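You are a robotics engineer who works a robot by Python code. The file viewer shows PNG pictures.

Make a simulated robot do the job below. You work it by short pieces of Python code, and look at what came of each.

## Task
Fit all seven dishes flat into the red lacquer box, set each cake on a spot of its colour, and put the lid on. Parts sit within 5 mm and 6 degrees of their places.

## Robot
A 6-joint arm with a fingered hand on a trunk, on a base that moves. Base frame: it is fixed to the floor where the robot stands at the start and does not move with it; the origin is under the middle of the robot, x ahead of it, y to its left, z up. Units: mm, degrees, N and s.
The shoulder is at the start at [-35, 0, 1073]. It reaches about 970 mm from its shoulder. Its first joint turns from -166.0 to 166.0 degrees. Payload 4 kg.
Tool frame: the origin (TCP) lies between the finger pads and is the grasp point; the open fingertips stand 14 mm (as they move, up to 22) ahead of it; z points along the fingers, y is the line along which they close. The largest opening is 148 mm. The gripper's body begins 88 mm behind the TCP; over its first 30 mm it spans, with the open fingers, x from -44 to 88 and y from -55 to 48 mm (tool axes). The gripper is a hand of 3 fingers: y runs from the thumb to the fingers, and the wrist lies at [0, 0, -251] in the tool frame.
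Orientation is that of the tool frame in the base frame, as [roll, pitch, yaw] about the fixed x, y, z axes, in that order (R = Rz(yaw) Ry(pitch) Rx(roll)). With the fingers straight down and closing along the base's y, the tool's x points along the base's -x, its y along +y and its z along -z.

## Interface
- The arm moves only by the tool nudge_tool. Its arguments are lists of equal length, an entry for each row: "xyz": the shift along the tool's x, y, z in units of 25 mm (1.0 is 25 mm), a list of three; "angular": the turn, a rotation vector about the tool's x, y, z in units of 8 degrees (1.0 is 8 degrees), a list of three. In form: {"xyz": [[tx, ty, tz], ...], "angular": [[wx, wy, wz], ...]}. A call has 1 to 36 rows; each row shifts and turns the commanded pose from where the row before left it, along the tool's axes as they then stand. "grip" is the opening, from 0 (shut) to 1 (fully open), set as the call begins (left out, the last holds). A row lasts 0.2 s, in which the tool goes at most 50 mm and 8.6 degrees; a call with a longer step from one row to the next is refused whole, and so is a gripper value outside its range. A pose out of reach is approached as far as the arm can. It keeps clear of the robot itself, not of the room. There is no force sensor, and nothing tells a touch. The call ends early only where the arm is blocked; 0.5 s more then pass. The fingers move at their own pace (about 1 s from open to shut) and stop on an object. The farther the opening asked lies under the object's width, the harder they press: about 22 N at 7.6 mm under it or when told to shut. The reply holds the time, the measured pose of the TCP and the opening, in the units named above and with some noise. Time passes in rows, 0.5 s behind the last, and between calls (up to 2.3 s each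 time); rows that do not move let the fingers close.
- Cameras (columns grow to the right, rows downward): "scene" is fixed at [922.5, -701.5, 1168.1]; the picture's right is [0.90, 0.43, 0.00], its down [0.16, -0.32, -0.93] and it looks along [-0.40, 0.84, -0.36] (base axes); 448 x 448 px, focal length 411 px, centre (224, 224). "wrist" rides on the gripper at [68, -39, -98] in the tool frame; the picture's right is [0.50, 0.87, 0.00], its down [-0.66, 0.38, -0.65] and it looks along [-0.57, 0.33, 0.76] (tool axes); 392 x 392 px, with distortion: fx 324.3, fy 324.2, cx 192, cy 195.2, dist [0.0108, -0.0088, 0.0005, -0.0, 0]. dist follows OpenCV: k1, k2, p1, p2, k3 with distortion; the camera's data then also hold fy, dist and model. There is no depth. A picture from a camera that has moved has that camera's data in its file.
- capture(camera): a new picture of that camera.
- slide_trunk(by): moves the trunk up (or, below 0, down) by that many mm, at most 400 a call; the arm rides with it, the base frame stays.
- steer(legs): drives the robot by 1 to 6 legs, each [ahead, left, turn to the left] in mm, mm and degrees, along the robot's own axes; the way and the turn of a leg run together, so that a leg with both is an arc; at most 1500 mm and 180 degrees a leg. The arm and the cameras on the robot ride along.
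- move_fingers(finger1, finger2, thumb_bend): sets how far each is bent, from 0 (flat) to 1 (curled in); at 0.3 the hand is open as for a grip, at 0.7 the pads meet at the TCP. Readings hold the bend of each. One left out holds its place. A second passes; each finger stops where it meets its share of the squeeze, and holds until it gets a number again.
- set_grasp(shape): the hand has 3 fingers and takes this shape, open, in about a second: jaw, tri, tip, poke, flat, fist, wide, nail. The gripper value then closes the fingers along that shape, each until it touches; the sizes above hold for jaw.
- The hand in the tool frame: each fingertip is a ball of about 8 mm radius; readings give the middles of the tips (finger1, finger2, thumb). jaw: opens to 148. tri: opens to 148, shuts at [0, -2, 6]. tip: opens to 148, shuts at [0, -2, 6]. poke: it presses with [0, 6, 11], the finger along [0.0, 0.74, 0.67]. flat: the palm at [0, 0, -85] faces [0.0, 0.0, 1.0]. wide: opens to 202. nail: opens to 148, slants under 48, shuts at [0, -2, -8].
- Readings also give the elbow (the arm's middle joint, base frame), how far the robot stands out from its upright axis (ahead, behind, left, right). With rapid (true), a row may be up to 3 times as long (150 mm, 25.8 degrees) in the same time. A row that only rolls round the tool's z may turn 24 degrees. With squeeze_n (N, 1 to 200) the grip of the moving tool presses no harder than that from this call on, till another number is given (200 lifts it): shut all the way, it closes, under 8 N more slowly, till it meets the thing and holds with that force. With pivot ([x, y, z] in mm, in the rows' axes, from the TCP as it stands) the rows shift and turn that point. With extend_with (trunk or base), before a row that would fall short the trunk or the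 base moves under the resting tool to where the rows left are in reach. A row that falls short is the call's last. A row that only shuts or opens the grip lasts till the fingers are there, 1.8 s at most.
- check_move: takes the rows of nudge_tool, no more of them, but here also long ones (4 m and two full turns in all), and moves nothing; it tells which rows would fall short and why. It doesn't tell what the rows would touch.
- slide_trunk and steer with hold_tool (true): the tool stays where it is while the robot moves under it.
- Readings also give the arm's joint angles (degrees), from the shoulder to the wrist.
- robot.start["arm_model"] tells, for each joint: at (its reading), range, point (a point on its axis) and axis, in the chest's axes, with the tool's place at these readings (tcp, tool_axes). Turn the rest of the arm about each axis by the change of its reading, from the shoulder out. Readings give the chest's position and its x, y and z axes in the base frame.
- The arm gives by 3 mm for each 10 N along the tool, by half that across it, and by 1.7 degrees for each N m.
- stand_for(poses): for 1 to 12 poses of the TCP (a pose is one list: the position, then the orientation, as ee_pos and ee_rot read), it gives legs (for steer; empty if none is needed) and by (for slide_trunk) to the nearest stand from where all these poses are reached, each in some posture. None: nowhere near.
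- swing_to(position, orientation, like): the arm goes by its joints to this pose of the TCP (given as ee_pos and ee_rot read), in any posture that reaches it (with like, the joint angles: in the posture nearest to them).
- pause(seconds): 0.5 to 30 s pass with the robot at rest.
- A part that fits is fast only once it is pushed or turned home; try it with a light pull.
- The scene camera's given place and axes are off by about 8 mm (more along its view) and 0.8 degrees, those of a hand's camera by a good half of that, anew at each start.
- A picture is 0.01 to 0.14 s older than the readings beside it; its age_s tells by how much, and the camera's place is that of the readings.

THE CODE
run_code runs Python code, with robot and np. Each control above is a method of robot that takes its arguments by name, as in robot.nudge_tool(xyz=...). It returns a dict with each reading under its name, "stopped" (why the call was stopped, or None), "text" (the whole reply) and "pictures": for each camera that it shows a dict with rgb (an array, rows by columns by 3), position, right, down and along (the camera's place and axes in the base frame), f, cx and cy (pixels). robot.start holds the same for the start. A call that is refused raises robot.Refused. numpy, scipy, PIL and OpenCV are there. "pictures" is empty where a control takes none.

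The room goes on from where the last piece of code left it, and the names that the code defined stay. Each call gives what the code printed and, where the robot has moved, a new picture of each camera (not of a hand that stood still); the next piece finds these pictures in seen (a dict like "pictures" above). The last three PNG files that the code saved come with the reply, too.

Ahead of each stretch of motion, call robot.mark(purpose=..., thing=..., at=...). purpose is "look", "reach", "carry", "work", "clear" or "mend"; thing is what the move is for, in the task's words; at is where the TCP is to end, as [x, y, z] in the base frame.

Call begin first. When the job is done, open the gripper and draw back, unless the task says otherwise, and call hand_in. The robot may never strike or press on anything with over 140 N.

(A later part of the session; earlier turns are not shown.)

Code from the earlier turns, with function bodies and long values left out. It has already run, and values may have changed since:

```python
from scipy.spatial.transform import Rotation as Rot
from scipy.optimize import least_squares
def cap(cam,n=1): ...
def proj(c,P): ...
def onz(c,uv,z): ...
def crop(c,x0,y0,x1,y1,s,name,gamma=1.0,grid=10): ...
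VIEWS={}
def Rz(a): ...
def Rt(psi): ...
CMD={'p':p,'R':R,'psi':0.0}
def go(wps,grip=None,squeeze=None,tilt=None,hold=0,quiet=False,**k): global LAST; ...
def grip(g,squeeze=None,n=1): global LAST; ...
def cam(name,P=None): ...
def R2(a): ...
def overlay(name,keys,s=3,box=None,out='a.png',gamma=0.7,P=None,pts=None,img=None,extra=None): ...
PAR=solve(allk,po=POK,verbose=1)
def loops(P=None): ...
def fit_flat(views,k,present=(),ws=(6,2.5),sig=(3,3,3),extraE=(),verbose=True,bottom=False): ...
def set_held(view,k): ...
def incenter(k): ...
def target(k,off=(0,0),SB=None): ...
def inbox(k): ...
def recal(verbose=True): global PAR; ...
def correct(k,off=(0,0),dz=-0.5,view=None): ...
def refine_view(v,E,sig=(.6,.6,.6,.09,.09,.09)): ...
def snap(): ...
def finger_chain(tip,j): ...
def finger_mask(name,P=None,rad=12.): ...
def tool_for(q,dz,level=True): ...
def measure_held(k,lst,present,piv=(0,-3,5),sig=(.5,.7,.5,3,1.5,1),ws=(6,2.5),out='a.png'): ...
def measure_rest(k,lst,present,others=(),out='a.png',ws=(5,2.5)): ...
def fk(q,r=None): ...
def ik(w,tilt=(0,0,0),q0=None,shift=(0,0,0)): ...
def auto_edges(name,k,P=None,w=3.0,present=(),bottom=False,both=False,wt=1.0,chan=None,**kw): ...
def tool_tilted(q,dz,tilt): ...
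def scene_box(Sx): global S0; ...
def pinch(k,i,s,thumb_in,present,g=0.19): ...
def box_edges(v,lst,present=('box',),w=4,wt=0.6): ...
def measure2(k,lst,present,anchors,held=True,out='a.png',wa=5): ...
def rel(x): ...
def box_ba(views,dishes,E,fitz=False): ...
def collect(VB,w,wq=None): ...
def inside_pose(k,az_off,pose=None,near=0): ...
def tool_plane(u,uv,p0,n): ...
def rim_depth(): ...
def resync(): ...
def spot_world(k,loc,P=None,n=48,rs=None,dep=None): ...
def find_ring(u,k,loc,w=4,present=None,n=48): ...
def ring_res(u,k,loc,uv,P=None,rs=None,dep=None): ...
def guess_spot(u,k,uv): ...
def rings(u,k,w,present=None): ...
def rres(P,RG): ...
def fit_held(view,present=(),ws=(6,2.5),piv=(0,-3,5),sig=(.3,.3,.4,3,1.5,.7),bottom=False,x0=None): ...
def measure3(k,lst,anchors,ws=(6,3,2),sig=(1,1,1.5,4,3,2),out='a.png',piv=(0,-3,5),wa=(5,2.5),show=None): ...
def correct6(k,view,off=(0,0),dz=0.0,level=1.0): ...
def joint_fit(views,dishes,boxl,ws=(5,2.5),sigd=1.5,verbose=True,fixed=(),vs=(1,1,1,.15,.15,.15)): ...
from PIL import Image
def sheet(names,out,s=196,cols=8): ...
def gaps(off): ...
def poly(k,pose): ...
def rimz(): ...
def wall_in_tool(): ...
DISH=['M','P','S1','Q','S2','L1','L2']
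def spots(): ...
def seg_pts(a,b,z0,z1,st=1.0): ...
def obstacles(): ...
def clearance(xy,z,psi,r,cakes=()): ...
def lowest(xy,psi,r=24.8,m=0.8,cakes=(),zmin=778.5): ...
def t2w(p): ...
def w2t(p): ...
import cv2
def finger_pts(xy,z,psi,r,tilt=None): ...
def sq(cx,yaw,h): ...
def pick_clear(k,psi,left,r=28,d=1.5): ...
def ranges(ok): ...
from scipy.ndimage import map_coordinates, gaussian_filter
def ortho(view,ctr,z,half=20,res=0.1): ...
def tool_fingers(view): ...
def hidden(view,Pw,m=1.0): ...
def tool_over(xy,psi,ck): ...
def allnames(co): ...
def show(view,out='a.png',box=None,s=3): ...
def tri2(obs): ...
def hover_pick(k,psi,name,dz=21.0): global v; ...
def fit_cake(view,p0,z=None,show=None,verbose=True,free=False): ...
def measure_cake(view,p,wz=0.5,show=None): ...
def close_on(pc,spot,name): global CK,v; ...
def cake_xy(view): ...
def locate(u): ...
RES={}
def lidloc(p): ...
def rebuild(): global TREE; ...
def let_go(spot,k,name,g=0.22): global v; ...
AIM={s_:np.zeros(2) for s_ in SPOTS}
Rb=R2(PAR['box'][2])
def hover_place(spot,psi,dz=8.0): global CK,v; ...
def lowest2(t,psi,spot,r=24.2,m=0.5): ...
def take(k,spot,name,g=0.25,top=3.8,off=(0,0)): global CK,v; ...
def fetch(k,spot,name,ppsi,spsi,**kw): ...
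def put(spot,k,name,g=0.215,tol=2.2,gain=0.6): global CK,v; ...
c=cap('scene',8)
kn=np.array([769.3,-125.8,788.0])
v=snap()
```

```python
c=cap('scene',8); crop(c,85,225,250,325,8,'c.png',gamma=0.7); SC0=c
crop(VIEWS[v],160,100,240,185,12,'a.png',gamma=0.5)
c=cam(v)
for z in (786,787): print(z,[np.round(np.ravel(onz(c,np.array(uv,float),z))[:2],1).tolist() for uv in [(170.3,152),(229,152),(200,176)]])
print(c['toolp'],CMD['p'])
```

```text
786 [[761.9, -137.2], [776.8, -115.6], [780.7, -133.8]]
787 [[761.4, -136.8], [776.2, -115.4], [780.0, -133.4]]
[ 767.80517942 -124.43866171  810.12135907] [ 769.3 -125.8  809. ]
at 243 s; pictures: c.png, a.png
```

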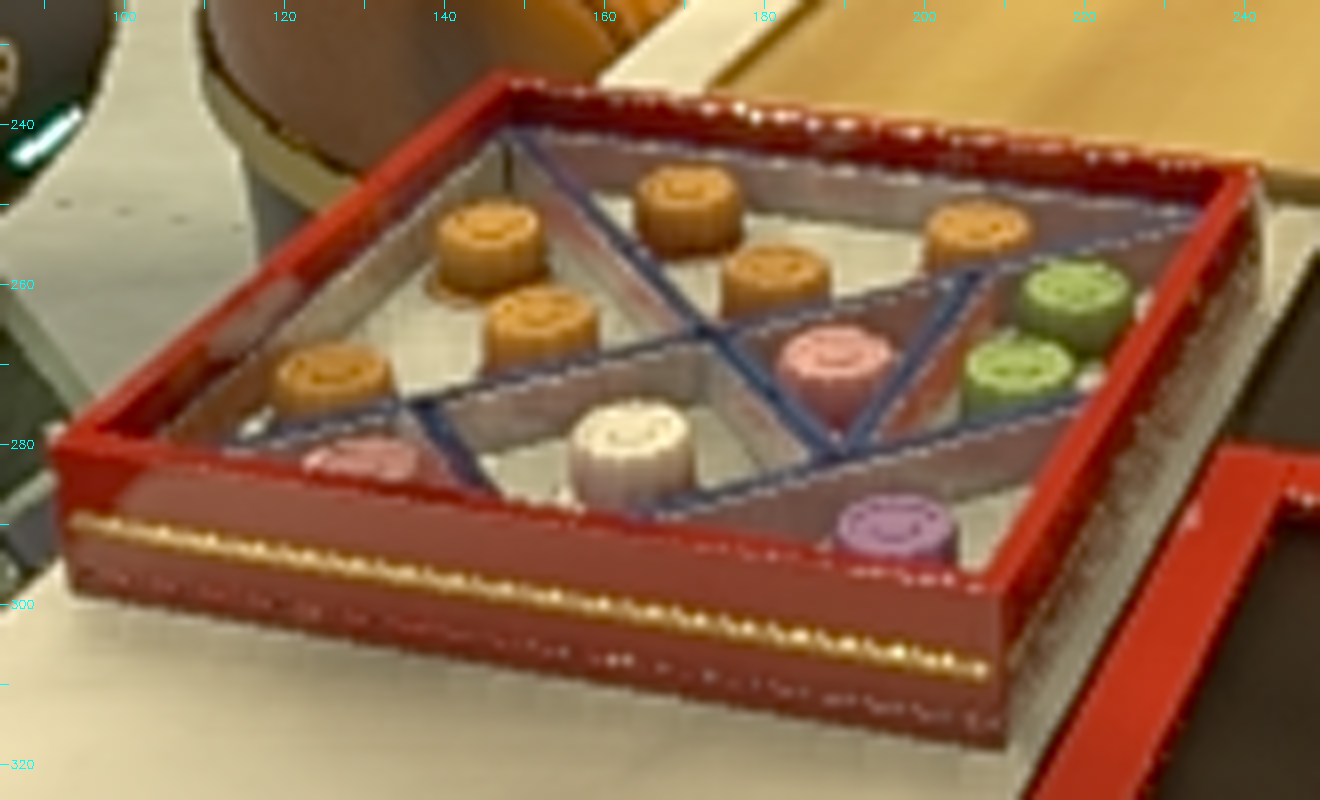

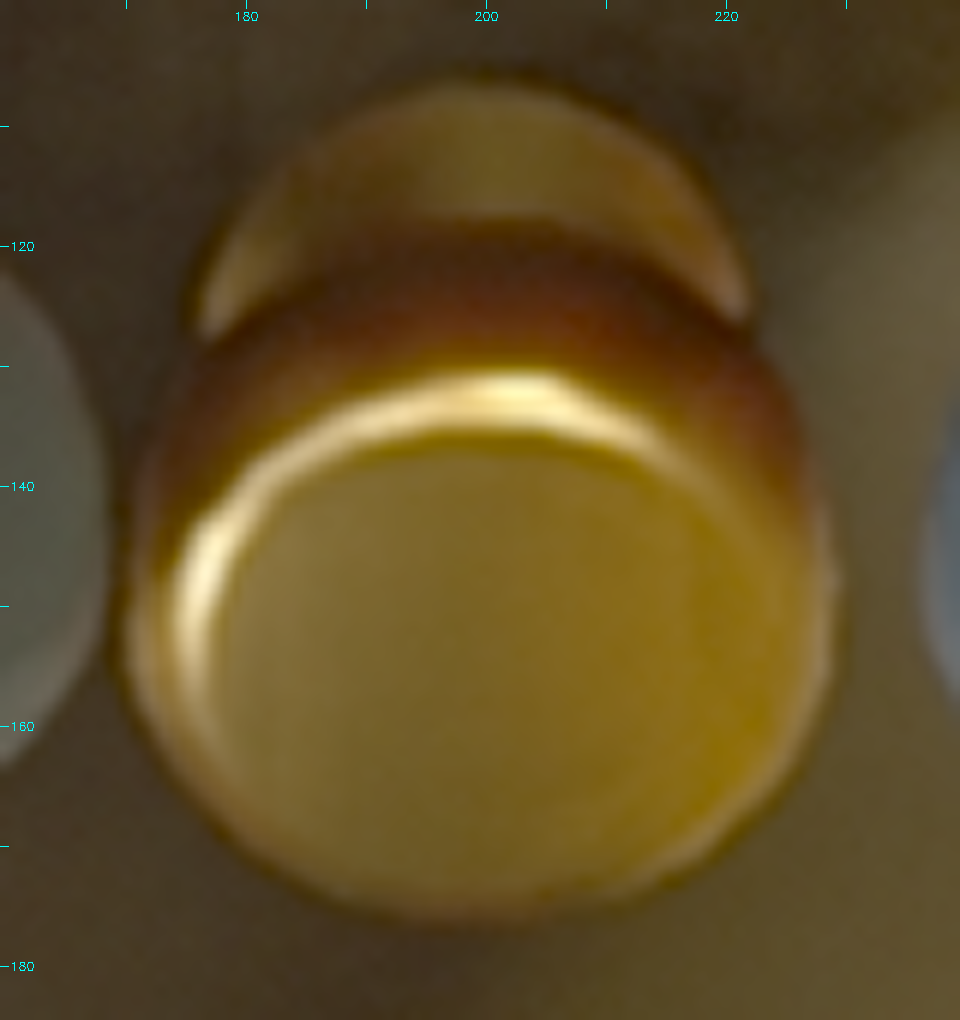

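```python
go([(770.6,-127.2,798,-65),(770.6,-127.2,787.7,-65)],vmax=14,rad=3)
v=snap(); c=cam(v)
crop(VIEWS[v],150,110,250,220,10,'a.png',gamma=0.5)
print(c['toolp'], np.round(proj(c,np.array([[769.7,-126.4,786]])),1))
```

```text
t 243.9 rows 4 stopped None pos [ 770.8 -127.1  788.1] err [0.2 0.1 0.4] rot err [ 0.18  0.08 -0.  ] open 30.4 q [11.6, 58.9, 0.0, 51.0, 2.4, 60.7, -37.9]
view w138
[ 769.8755996  -125.45477132  787.1289777 ] [[200.2 180.4]]
at 244 s; pictures: scene, wrist, a.png
```

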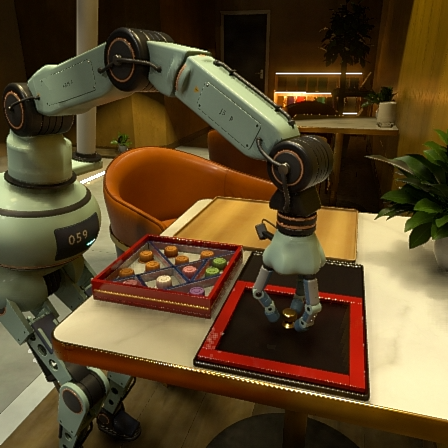

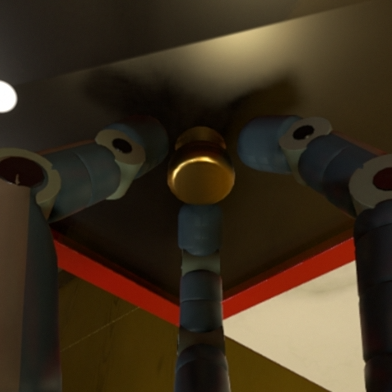

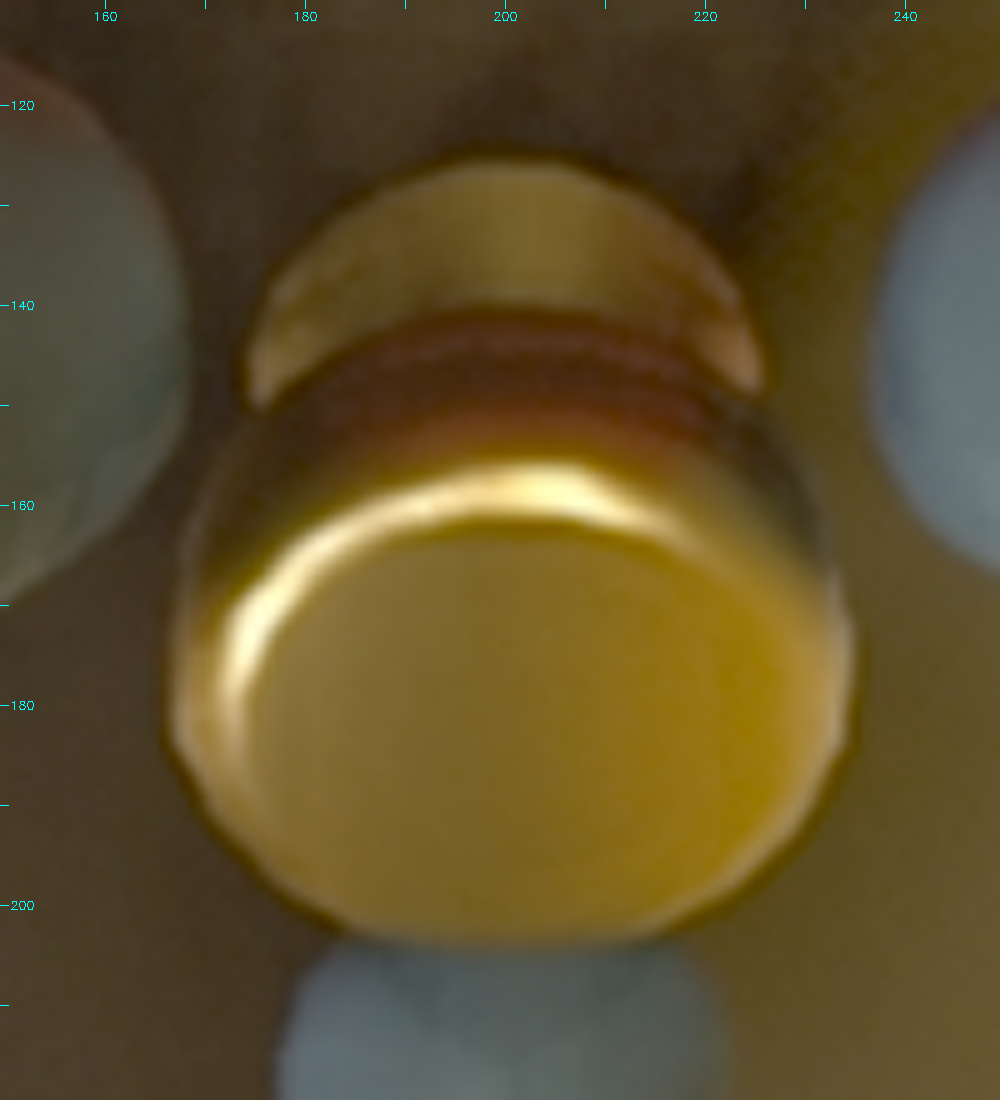

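```python
robot.mark(purpose='carry',thing='lid',at=[498.8,-51.0,819.0])
grip(0,squeeze=200)
v=snap()
LH=[118.5,97.5]
def lid_segs(p,R):
    out=[]
    for j,h in enumerate(LH):
        V=np.array([[-h,-h,0],[h,-h,0],[h,h,0],[-h,h,0]])@R.T+p
        for i in range(4): out.append((j,i,V[i],V[(i+1)%4]))
    return out
def red(im): im=im+6; return (im[...,0]-im[...,1])/(im[...,0]+im[...,1])*0+ (im[...,0]-1.25*im[...,1])
def seg_edges(view,A,B,inward,w=4,mask=True,img=None,minc=6):
    c=cam(view); im=red(np.asarray((img if img is not None else VIEWS[view])['rgb'],float)); H=im.shape[0]
    n=int(np.linalg.norm(B-A)/3); Pw=A+(B-A)*np.linspace(0.03,0.97,n)[:,None]
    ok=(Pw-c['position'])@np.array(c['along'])>0.75*np.linalg.norm(Pw-c['position'],axis=1)
    if mask: ok&=~hidden(view,Pw,4.0)
    out=[]
    for P_ in Pw[ok]:
        u=proj(c,np.array([P_,P_+(B-A)/np.linalg.norm(B-A),P_+inward])); t=u[1]-u[0]; t/=np.linalg.norm(t); nn=np.array([-t[1],t[0]]); nn*=np.sign(nn@(u[2]-u[0]))
        if u[0].min()<w+3 or u[0].max()>H-w-4: continue
        s=np.arange(-w,w+0.01,0.1); I=np.mean([map_coordinates(im,(u[0]+k_*t+s[:,None]*nn).T[::-1],order=3,mode='nearest') for k_ in (-1.5,0,1.5)],0)
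        G=np.gradient(I)*10; j=np.argmax(G)
        if 0<j<len(s)-1 and G[j]>minc: out.append(u[0]+s[j]*nn)
    return np.array(out).reshape(-1,2)
def line_res(c,A,B,uv):
    o=np.array(c['position']); n=np.cross(A-o,B-o); n/=np.linalg.norm(n)
    D=np.array([np.ravel(onz(c,u,600))-o for u in uv]) if np.ndim(uv)==2 and uv.shape[1]==2 else uv
    D=D/np.linalg.norm(D,axis=1)[:,None]; return D@n*c['f']
def rays(c,uv):
    o=np.array(c['position']); D=np.array([np.ravel(onz(c,u,600))-o for u in uv]).reshape(-1,3); return D
def fit_lid(view,p0,R0,sig,ws=(6,3),piv=None,out=None):
    c=cam(view); x=np.zeros(6); piv=p0+R0@np.array([0,0,17.]) if piv is None else piv
    def pose(x):
        dR=Rot.from_rotvec(np.radians(x[3:])).as_matrix(); return piv+dR@(p0-piv)+x[:3],dR@R0
    for w in ws:
        p,R=pose(x); E=[]
        for j,i,A,B in lid_segs(p,R):
            m_=(A+B)/2; inward=(p-m_)/np.linalg.norm(p-m_)*(1 if j==0 else -1)
            uv=seg_edges(view,A,B,inward,w)
            if len(uv)>4: E.append((j,i,uv,rays(c,uv)))
        def f(x):
            S_={(j,i):(A,B) for j,i,A,B in lid_segs(*pose(x))}
            return np.concatenate([line_res(c,*S_[(j,i)],D)*(0.6 if j==0 else 0.3) for j,i,uv,D in E]+[x/np.array(sig)])
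        x=least_squares(f,x,loss='soft_l1',f_scale=0.7).x
    p,R=pose(x); S_={(j,i):(A,B) for j,i,A,B in lid_segs(p,R)}
    print('lid dx',np.round(x,2),[(j,i,len(uv),round(float(np.median(line_res(c,*S_[(j,i)],D))),1),round(float(np.std(line_res(c,*S_[(j,i)],D))),1)) for j,i,uv,D in E])
    print('lid',np.round(p,2),'yaw',round(np.degrees(np.arctan2(R[1,0],R[0,0])),2),'up',np.round(np.degrees(R[:2,2]),2))
    return p,R
p0=np.r_[769.7,-126.4,765.4]; R0=Rz(9.36)
for u in ['w137','w138',v]:
    p,R=fit_lid(u,p0,R0,(1,1,0.7,0.1,0.1,1))
    c=cam(u); print(u,'in tool',np.round(c['toolR'].T@(p-c['toolp']),2),'tool yaw',round(np.degrees(np.arctan2(-c['toolR'][1,0],-c['toolR'][0,0])),2))
```

```text
t 244.8 grip: open 19.6 tips [[15.9, 8.8, 5.8], [-14.7, 8.7, 6.2], [-0.5, -18.3, 6.2]] err [-0.1 -0.2  0.3] [ 0.18  0.08 -0.1 ] None
view w139
lid dx [ 0.16 -0.28 -0.04  0.    0.02 -0.1 ] [(0, 0, 32, -0.1, 0.1), (0, 1, 31, -0.3, 0.1), (1, 0, 25, 0.6, 0.1), (1, 1, 25, 2.0, 0.7)]
lid [ 769.85 -126.68  765.36] yaw 9.26 up [ 0.02 -0.  ]
w137 in tool [-3.07  0.93 44.75] tool yaw -65.12
lid dx [ 0.07  0.19 -0.34  0.02  0.02 -0.1 ] [(0, 0, 33, -0.1, 0.1), (0, 1, 32, -0.2, 0.1), (1, 0, 29, 0.3, 0.1), (1, 1, 28, 0.5, 0.6)]
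lid [ 769.76 -126.21  765.06] yaw 9.26 up [ 0.02 -0.02]
w138 in tool [-0.73 -0.43 22.06] tool yaw -65.08
lid dx [ 0.16  0.12 -0.23  0.02  0.02 -0.03] [(0, 0, 29, -0.2, 0.1), (0, 1, 30, -0.2, 0.1), (1, 0, 27, 0.6, 0.3), (1, 1, 25, 0.6, 0.7)]
lid [ 769.85 -126.28  765.17] yaw 9.33 up [ 0.02 -0.02]
w139 in tool [-0.73  0.03 21.86] tool yaw -65.09
at 245 s; pictures: scene, wrist
```

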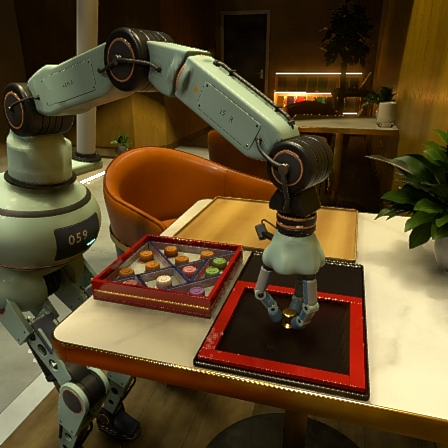

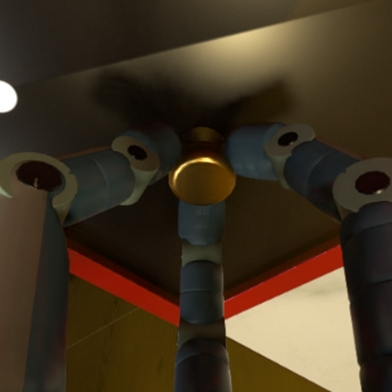

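```python
c=cam(v); LID={'p':np.array([-0.3,-0.1,21.9]),'R':c['toolR'].T@Rz(9.3)}
psiL=-65+(PAR['box'][2]-9.3)
t=PAR['box'][:2]-(Rt(psiL)@LID['p'])[:2]; print(t,psiL)
go([(CMD['p'][0],CMD['p'][1],800,-65,7),(CMD['p'][0],CMD['p'][1],848,-65,18),(t[0],t[1],848,psiL,30),(t[0],t[1],833,psiL,12)],rad=12)
v=snap()
c=cam(v); p,R=fit_lid(v,c['toolp']+c['toolR']@LID['p'],c['toolR']@LID['R'],(0.5,0.5,0.7,1,1,1))
show(v)
cs=cap('scene',6); crop(cs,85,200,260,330,8,'c.png',gamma=0.7)
```

```text
[498.73208149 -50.7359518 ] -64.92479707631384
t 248.5 rows 17 stopped None pos [498.9 -50.9 834.1] err [ 0.2 -0.2  1.1] rot err [ 0.18  0.08 -0.08] open 19.6 q [8.9, 19.8, 0.0, 125.1, 3.7, 25.6, -37.4]
view w140
lid dx [-0.07  0.02 -0.92  0.18 -0.12  1.93] [(0, 0, 29, -0.3, 0.5), (0, 1, 31, 0.0, 0.4), (1, 0, 26, 1.1, 0.3), (1, 1, 26, 0.0, 0.4)]
lid [497.43 -48.84 811.21] yaw 11.3 up [-0.09 -0.16]
at 249 s; pictures: scene, wrist, a.png, c.png
```

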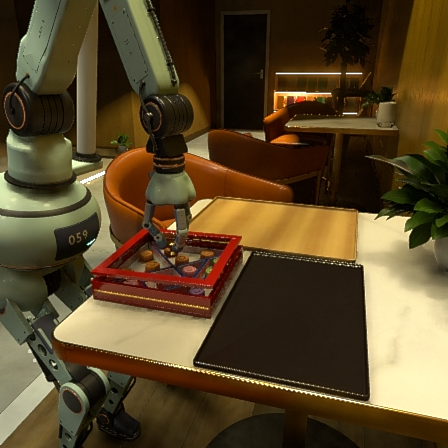

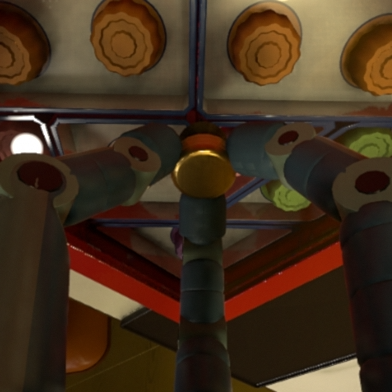

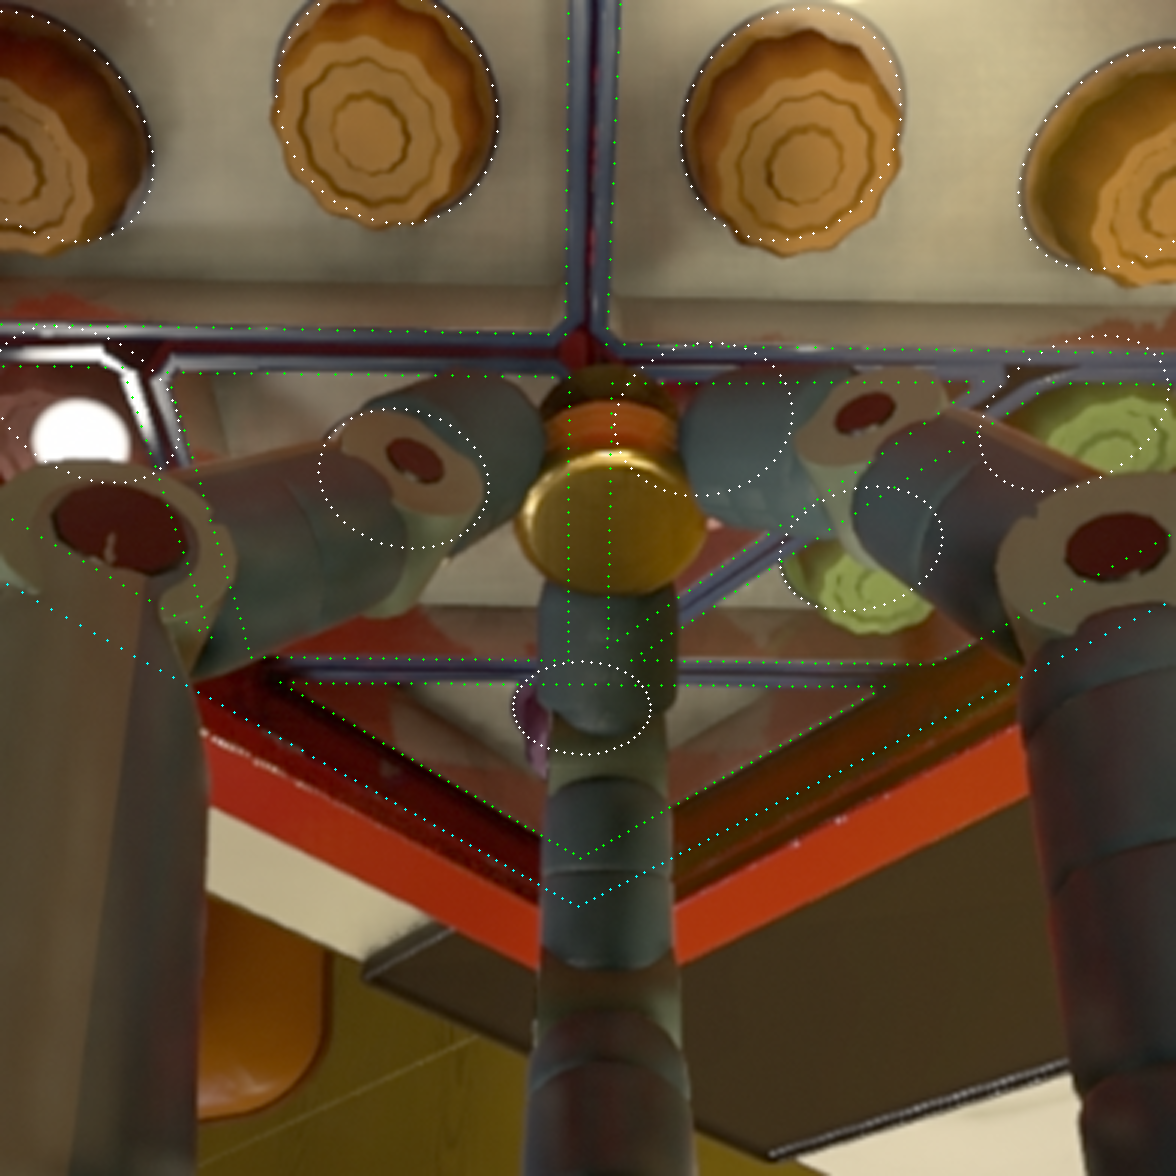

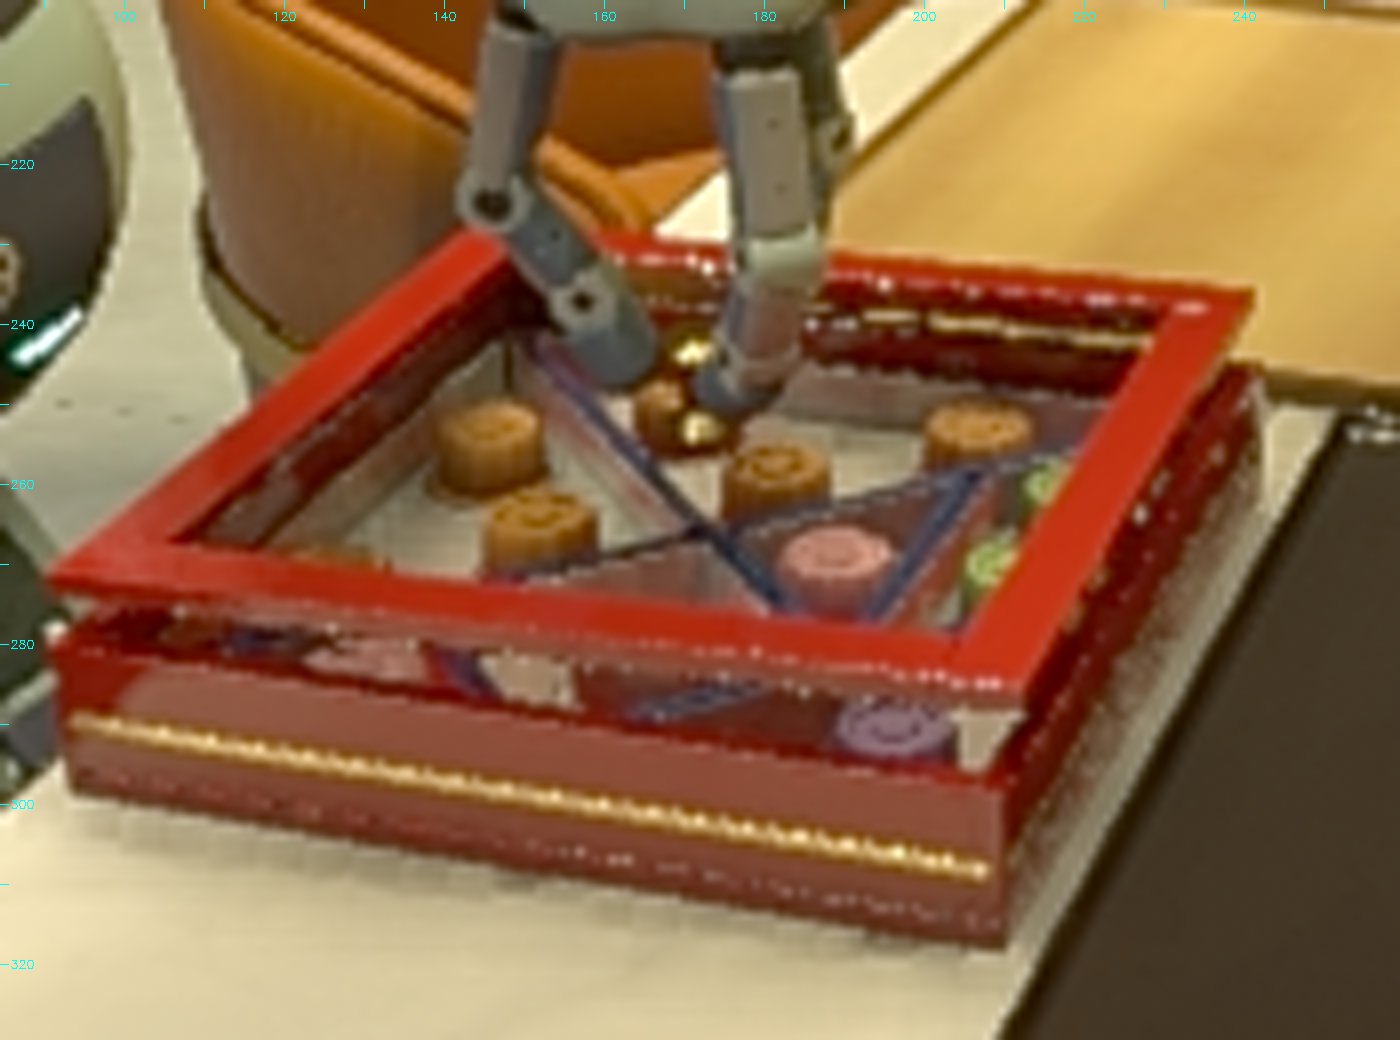

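```python
def measure_lid(v):
    joint_fit([v],[],[('box.it',3)],fixed=DISH,ws=(5,3,2))
    c=cam(v); p,R=fit_lid(v,c['toolp']+c['toolR']@LID['p'],c['toolR']@LID['R'],(0.5,0.5,0.9,0.7,0.7,4))
    LID['p2']=c['toolR'].T@(p-c['toolp']); LID['R2']=c['toolR'].T@R
    print('tool',np.round(c['toolp'],2),'lid in tool',np.round(LID['p2'],2),'off box',np.round((p[:2]-PAR['box'][:2])@Rb,2),'dyaw',round(np.degrees(np.arctan2(R[1,0],R[0,0]))-PAR['box'][2],2))
    return p,R
LID['R']=cam(v)['toolR'].T@R; LID['p']=np.array([-0.3,-0.1,22.6])
p,R=measure_lid(v)
v2=snap(); p,R=measure_lid(v2)
def scene_lid(img,p,R,out='c.png'):
    c=cam('scene'); s=8; x0,y0,x1,y1=85,205,255,325
    im=np.clip(255*(np.clip(np.asarray(img['rgb'],float),0,255)/255)**0.7,0,255).astype(np.uint8)
    im=cv2.resize(im[y0:y1,x0:x1],None,fx=s,fy=s,interpolation=cv2.INTER_CUBIC)
    def dots(A,B,col):
        for u_ in proj(c,A+(B-A)*np.linspace(0,1,40)[:,None]): cv2.circle(im,(int((u_[0]+0.5-x0)*s),int((u_[1]+0.5-y0)*s)),1,col,-1)
    for j,i,A,B in lid_segs(p,R): dots(A,B,(0,255,0))
    V=sq(PAR['box'][:2],PAR['box'][2],118.24)
    for z in (790.2,749.5):
        for i in (0,1): dots(np.r_[V[i],z],np.r_[V[i+1],z],(0,255,255))
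    Image.fromarray(im).save(out)
cs=cap('scene',6); scene_lid(cs,p,R)
```

```text
{}
{'w140': [0.72, -0.78, -0.96, 0.23, -0.03, 0.15]}
[('w140', 'M.ot', 0, 10, 1.0, 0.3), ('w140', 'M.it', 2, 19, 0.9, 0.6)] [('w140', 'L1', 34, -0.0, 0.4), ('w140', 'L1', 23, -0.0, 0.3), ('w140', 'L2', 25, -0.1, 0.3), ('w140', 'L2', 16, 0.2, 0.3)]
lid dx [-0.06 -0.06 -0.56 -0.06 -0.13  0.14] [(0, 0, 29, -0.3, 0.5), (0, 1, 31, 0.0, 0.3), (1, 0, 26, 1.2, 0.3), (1, 1, 26, 0.0, 0.3)]
lid [498.17 -49.68 809.91] yaw 11.59 up [-0.25 -0.33]
tool [498.19 -49.45 833.07] lid in tool [-0.37 -0.15 23.16] off box [-0.37  1.45] dyaw 2.22
view w141
{}
{'w141': [0.74, -0.85, -0.95, 0.3, -0.0, 0.17]}
[('w141', 'M.ot', 0, 12, 1.1, 0.3), ('w141', 'M.it', 2, 19, 1.0, 0.6)] [('w141', 'L1', 34, 0.0, 0.4), ('w141', 'L1', 23, -0.2, 0.3), ('w141', 'L2', 26, -0.0, 0.4), ('w141', 'L2', 16, 0.3, 0.2)]
lid dx [-0.06 -0.06 -0.56 -0.06 -0.14  0.14] [(0, 0, 29, -0.3, 0.5), (0, 1, 31, 0.0, 0.3), (1, 0, 26, 1.2, 0.2), (1, 1, 26, 0.0, 0.4)]
lid [498.18 -49.72 809.92] yaw 11.61 up [-0.24 -0.41]
tool [498.21 -49.52 833.08] lid in tool [-0.37 -0.15 23.16] off box [-0.36  1.41] dyaw 2.23
at 249 s; pictures: c.png
```

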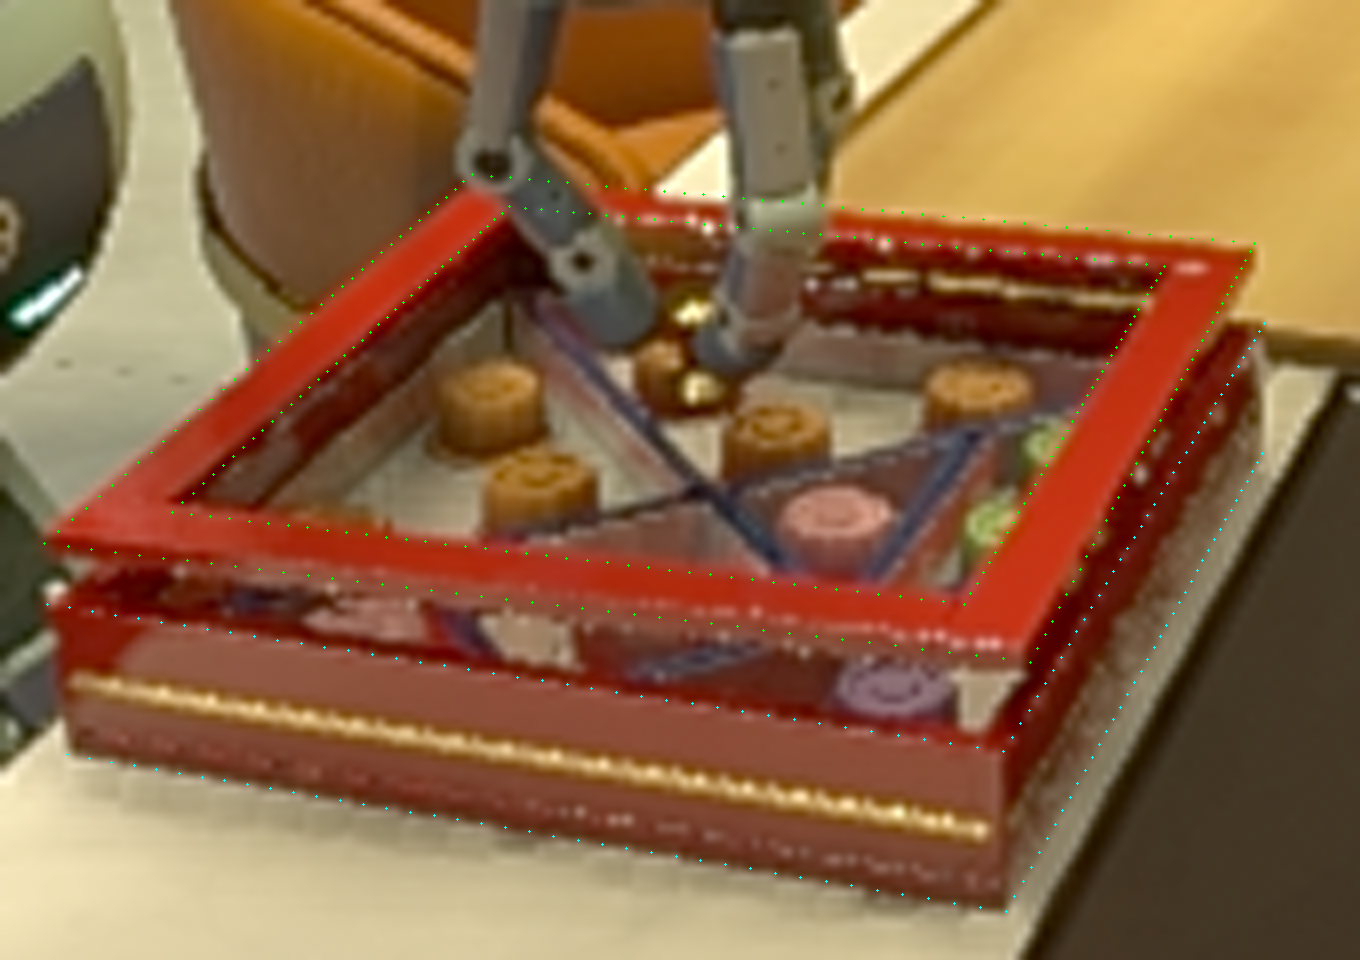

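```python
LID['p']=LID['p2'].copy(); LID['R']=LID['R2'].copy()
d=Rb@np.array([0.3,-1.0])
n_=CMD['p']+np.r_[d,-5.5]
go([(n_[0],n_[1],n_[2],CMD['psi']-2.1)],wmax=0.8,vmax=3)
v=snap(); p,R=measure_lid(v)
cs=cap('scene',8); scene_lid(cs,p,R)
def scene_fit(img,p0,R0):
    c=cam('scene'); x=np.zeros(6)
    def pose(x): return p0+x[:3],Rot.from_rotvec(np.radians(x[3:])).as_matrix()@R0
    E=[]
    for j,i,A,B in lid_segs(p0,R0):
        if (j,i) not in [(0,3),(0,2),(1,0),(1,1),(1,3),(0,1)]: continue
        m_=(A+B)/2; inward=(p0-m_)/np.linalg.norm(p0-m_)*(1 if j==0 else -1)
        uv=seg_edges('scene',A,B,inward,2,mask=False,img=img,minc=15)
        if len(uv)>8: E.append((j,i,rays(c,uv)))
    def f(x):
        S_={(j,i):(A,B) for j,i,A,B in lid_segs(*pose(x))}
        return np.concatenate([line_res(c,*S_[(j,i)],D) for j,i,D in E]+[x/np.array([2,2,1,0.3,0.3,2])])
    x=least_squares(f,x,loss='cauchy',f_scale=0.3).x; p,R=pose(x); S_={(j,i):(A,B) for j,i,A,B in lid_segs(p,R)}
    print('scene: off box',np.round((p[:2]-PAR['box'][:2])@Rb,2),'z',round(p[2],1),'dyaw',round(np.degrees(np.arctan2(R[1,0],R[0,0]))-PAR['box'][2],2),'up',np.round(np.degrees(R[:2,2]),2),[(j,i,len(D),round(float(np.median(line_res(c,*S_[(j,i)],D))),2)) for j,i,D in E])
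    return p,R
scene_fit(cs,p,R)
```

```text
t 249.7 rows 5 stopped None pos [498.6 -50.1 829.6] err [-0.6  1.6  2.1] rot err [ 0.13 -0.05  0.22] open 19.6 q [9.0, 20.6, 0.0, 124.9, 3.8, 25.0, -35.8]
view w142
{}
{'w142': [0.64, -0.59, -0.23, -0.2, -0.13, 0.03]}
[] [('w142', 'L1', 32, -0.2, 0.4), ('w142', 'L1', 22, 0.1, 0.3), ('w142', 'L2', 24, -0.0, 0.2), ('w142', 'L2', 17, 0.1, 0.2)]
lid dx [-0.05 -0.01 -0.59  0.2   0.15  0.63] [(0, 0, 28, -0.2, 0.4), (0, 1, 30, -0.0, 0.2), (1, 0, 25, 0.6, 0.7), (1, 1, 25, 0.1, 0.4)]
lid [498.79 -50.35 804.67] yaw 10.29 up [-0.26 -0.12]
tool [498.85 -50.   828.42] lid in tool [-0.29 -0.22 23.75] off box [0.13 0.69] dyaw 0.92
scene: off box [0.22 1.75] z 804.6 dyaw 0.73 up [-0.22  0.27] [(0, 1, 79, -0.09), (0, 2, 59, -0.01), (0, 3, 79, 0.04), (1, 0, 65, -0.03), (1, 1, 65, 0.06), (1, 3, 62, -0.11)]
at 250 s; pictures: scene, wrist, c.png
```

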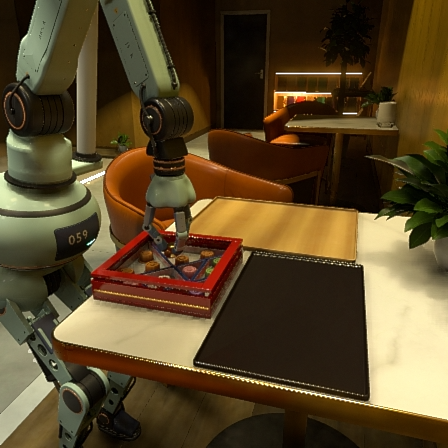

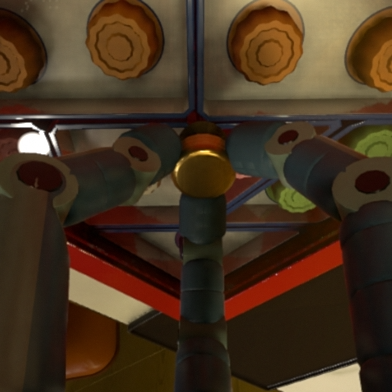

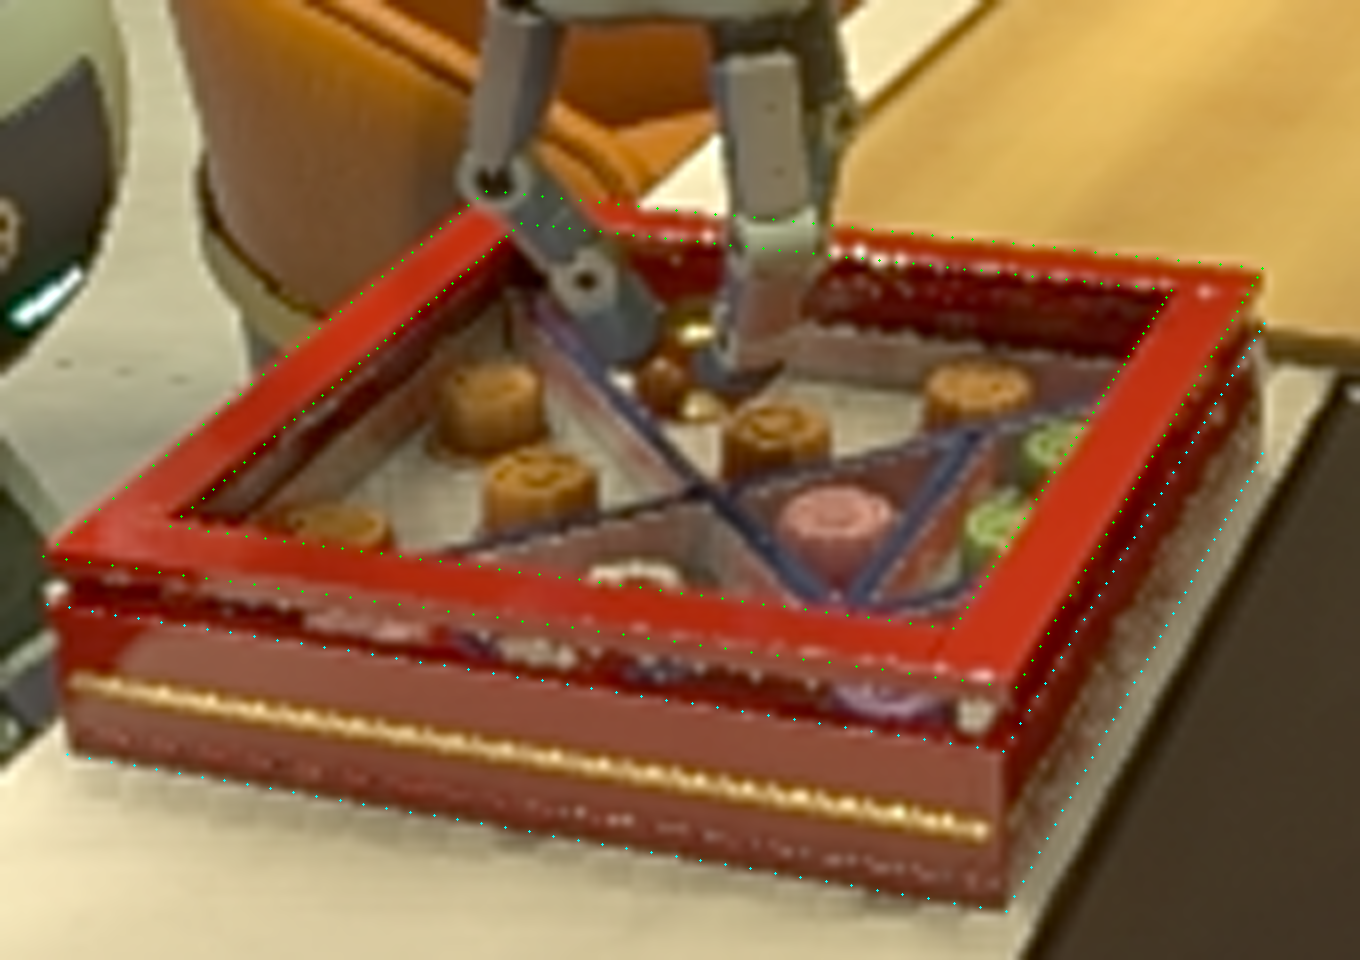

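```python
LID['p']=LID['p2'].copy(); LID['R']=LID['R2'].copy()
d=Rb@np.array([-0.1,-0.8])
n_=CMD['p']+np.r_[d,-9.6]; ps_=CMD['psi']-1.15
go([(n_[0],n_[1],n_[2]+7.6,ps_,1.5),(n_[0],n_[1],n_[2],ps_,3.0)],wmax=0.9,rad=0.5,acc=1)
v=snap()
joint_fit([v],[],[('box.it',3)],fixed=DISH,ws=(5,3,2))
c=cam(v); p,R=fit_lid(v,c['toolp']+c['toolR']@LID['p'],c['toolR']@LID['R'],(0.7,0.7,3,1.5,1.5,4),ws=(9,6,3))
print('tool',np.round(c['toolp'],2),'lid in tool',np.round(c['toolR'].T@(p-c['toolp']),2),'off box',np.round((p[:2]-PAR['box'][:2])@Rb,2))
cs=cap('scene',8); ps2,Rs2=scene_fit(cs,p,R); scene_lid(cs,ps2,Rs2)
```

```text
t 251.0 rows 4 stopped None pos [498.1 -50.5 827.1] err [-1.1  2.   9.2] rot err [ 0.13 -0.06  0.07] open 20.6 q [9.1, 21.0, 0.0, 124.9, 4.1, 24.5, -34.9]
view w143
{}
{'w143': [-0.8, -1.13, -0.53, -0.14, -0.02, 0.03]}
[] [('w143', 'L1', 31, -0.0, 0.3), ('w143', 'L1', 20, 0.1, 0.1), ('w143', 'L2', 28, -0.0, 0.4), ('w143', 'L2', 17, 0.2, 0.3)]
lid dx [ 0.07 -0.1   0.53  0.18  0.36  0.69] [(0, 0, 28, -0.2, 0.3), (0, 1, 31, -0.1, 0.1), (1, 0, 24, 0.6, 0.8), (1, 1, 26, 0.3, 0.6)]
lid [498.4  -50.85 802.44] yaw 9.71 up [ 0.08 -0.37]
tool [498.49 -50.49 825.66] lid in tool [-0.32 -0.27 23.22] off box [-0.33  0.25]
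scene: off box [-0.    1.03] z 803.3 dyaw -0.23 up [ 0.29 -0.13] [(0, 1, 78, -0.16), (0, 2, 61, 0.01), (0, 3, 77, 0.04), (1, 0, 64, -0.01), (1, 1, 65, 0.12), (1, 3, 61, -0.08)]
at 251 s; pictures: scene, wrist, c.png
```

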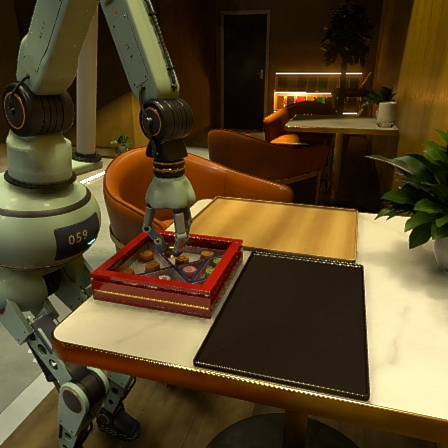

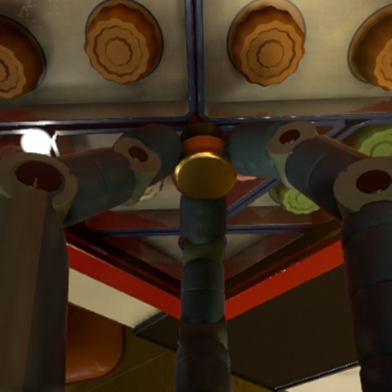

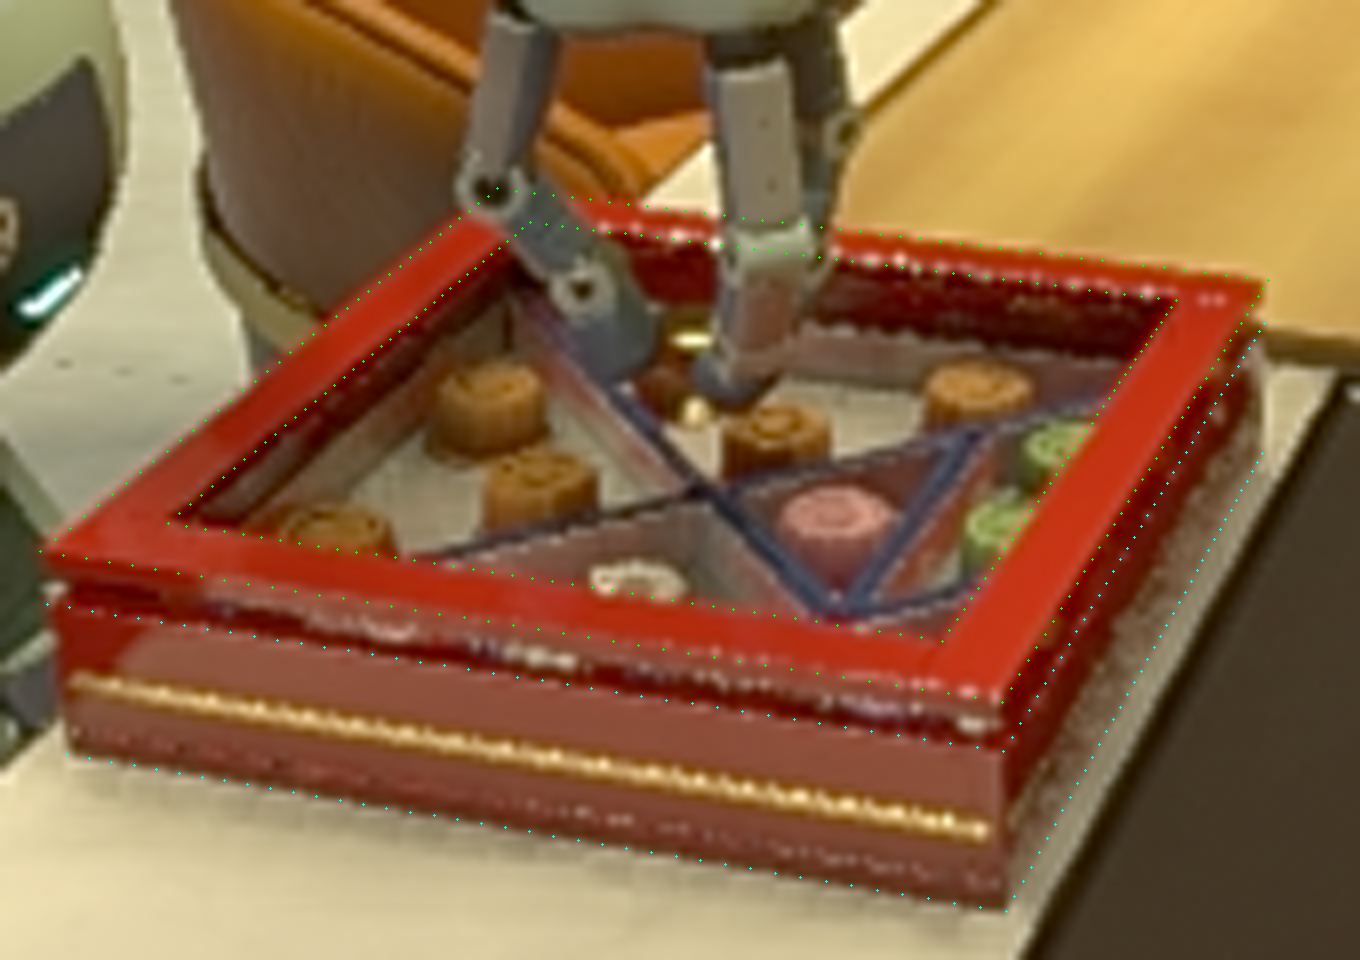

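```python
cs=cap('scene',16)
crop(cs,85,255,250,322,9,'a.png',gamma=0.5)
crop(VIEWS[v],60,195,345,335,5,'b.png',gamma=0.4)
crop(VIEWS['w139'],60,195,345,335,5,'c.png',gamma=0.4)
```

```text
at 251 s; pictures: a.png, b.png, c.png
```

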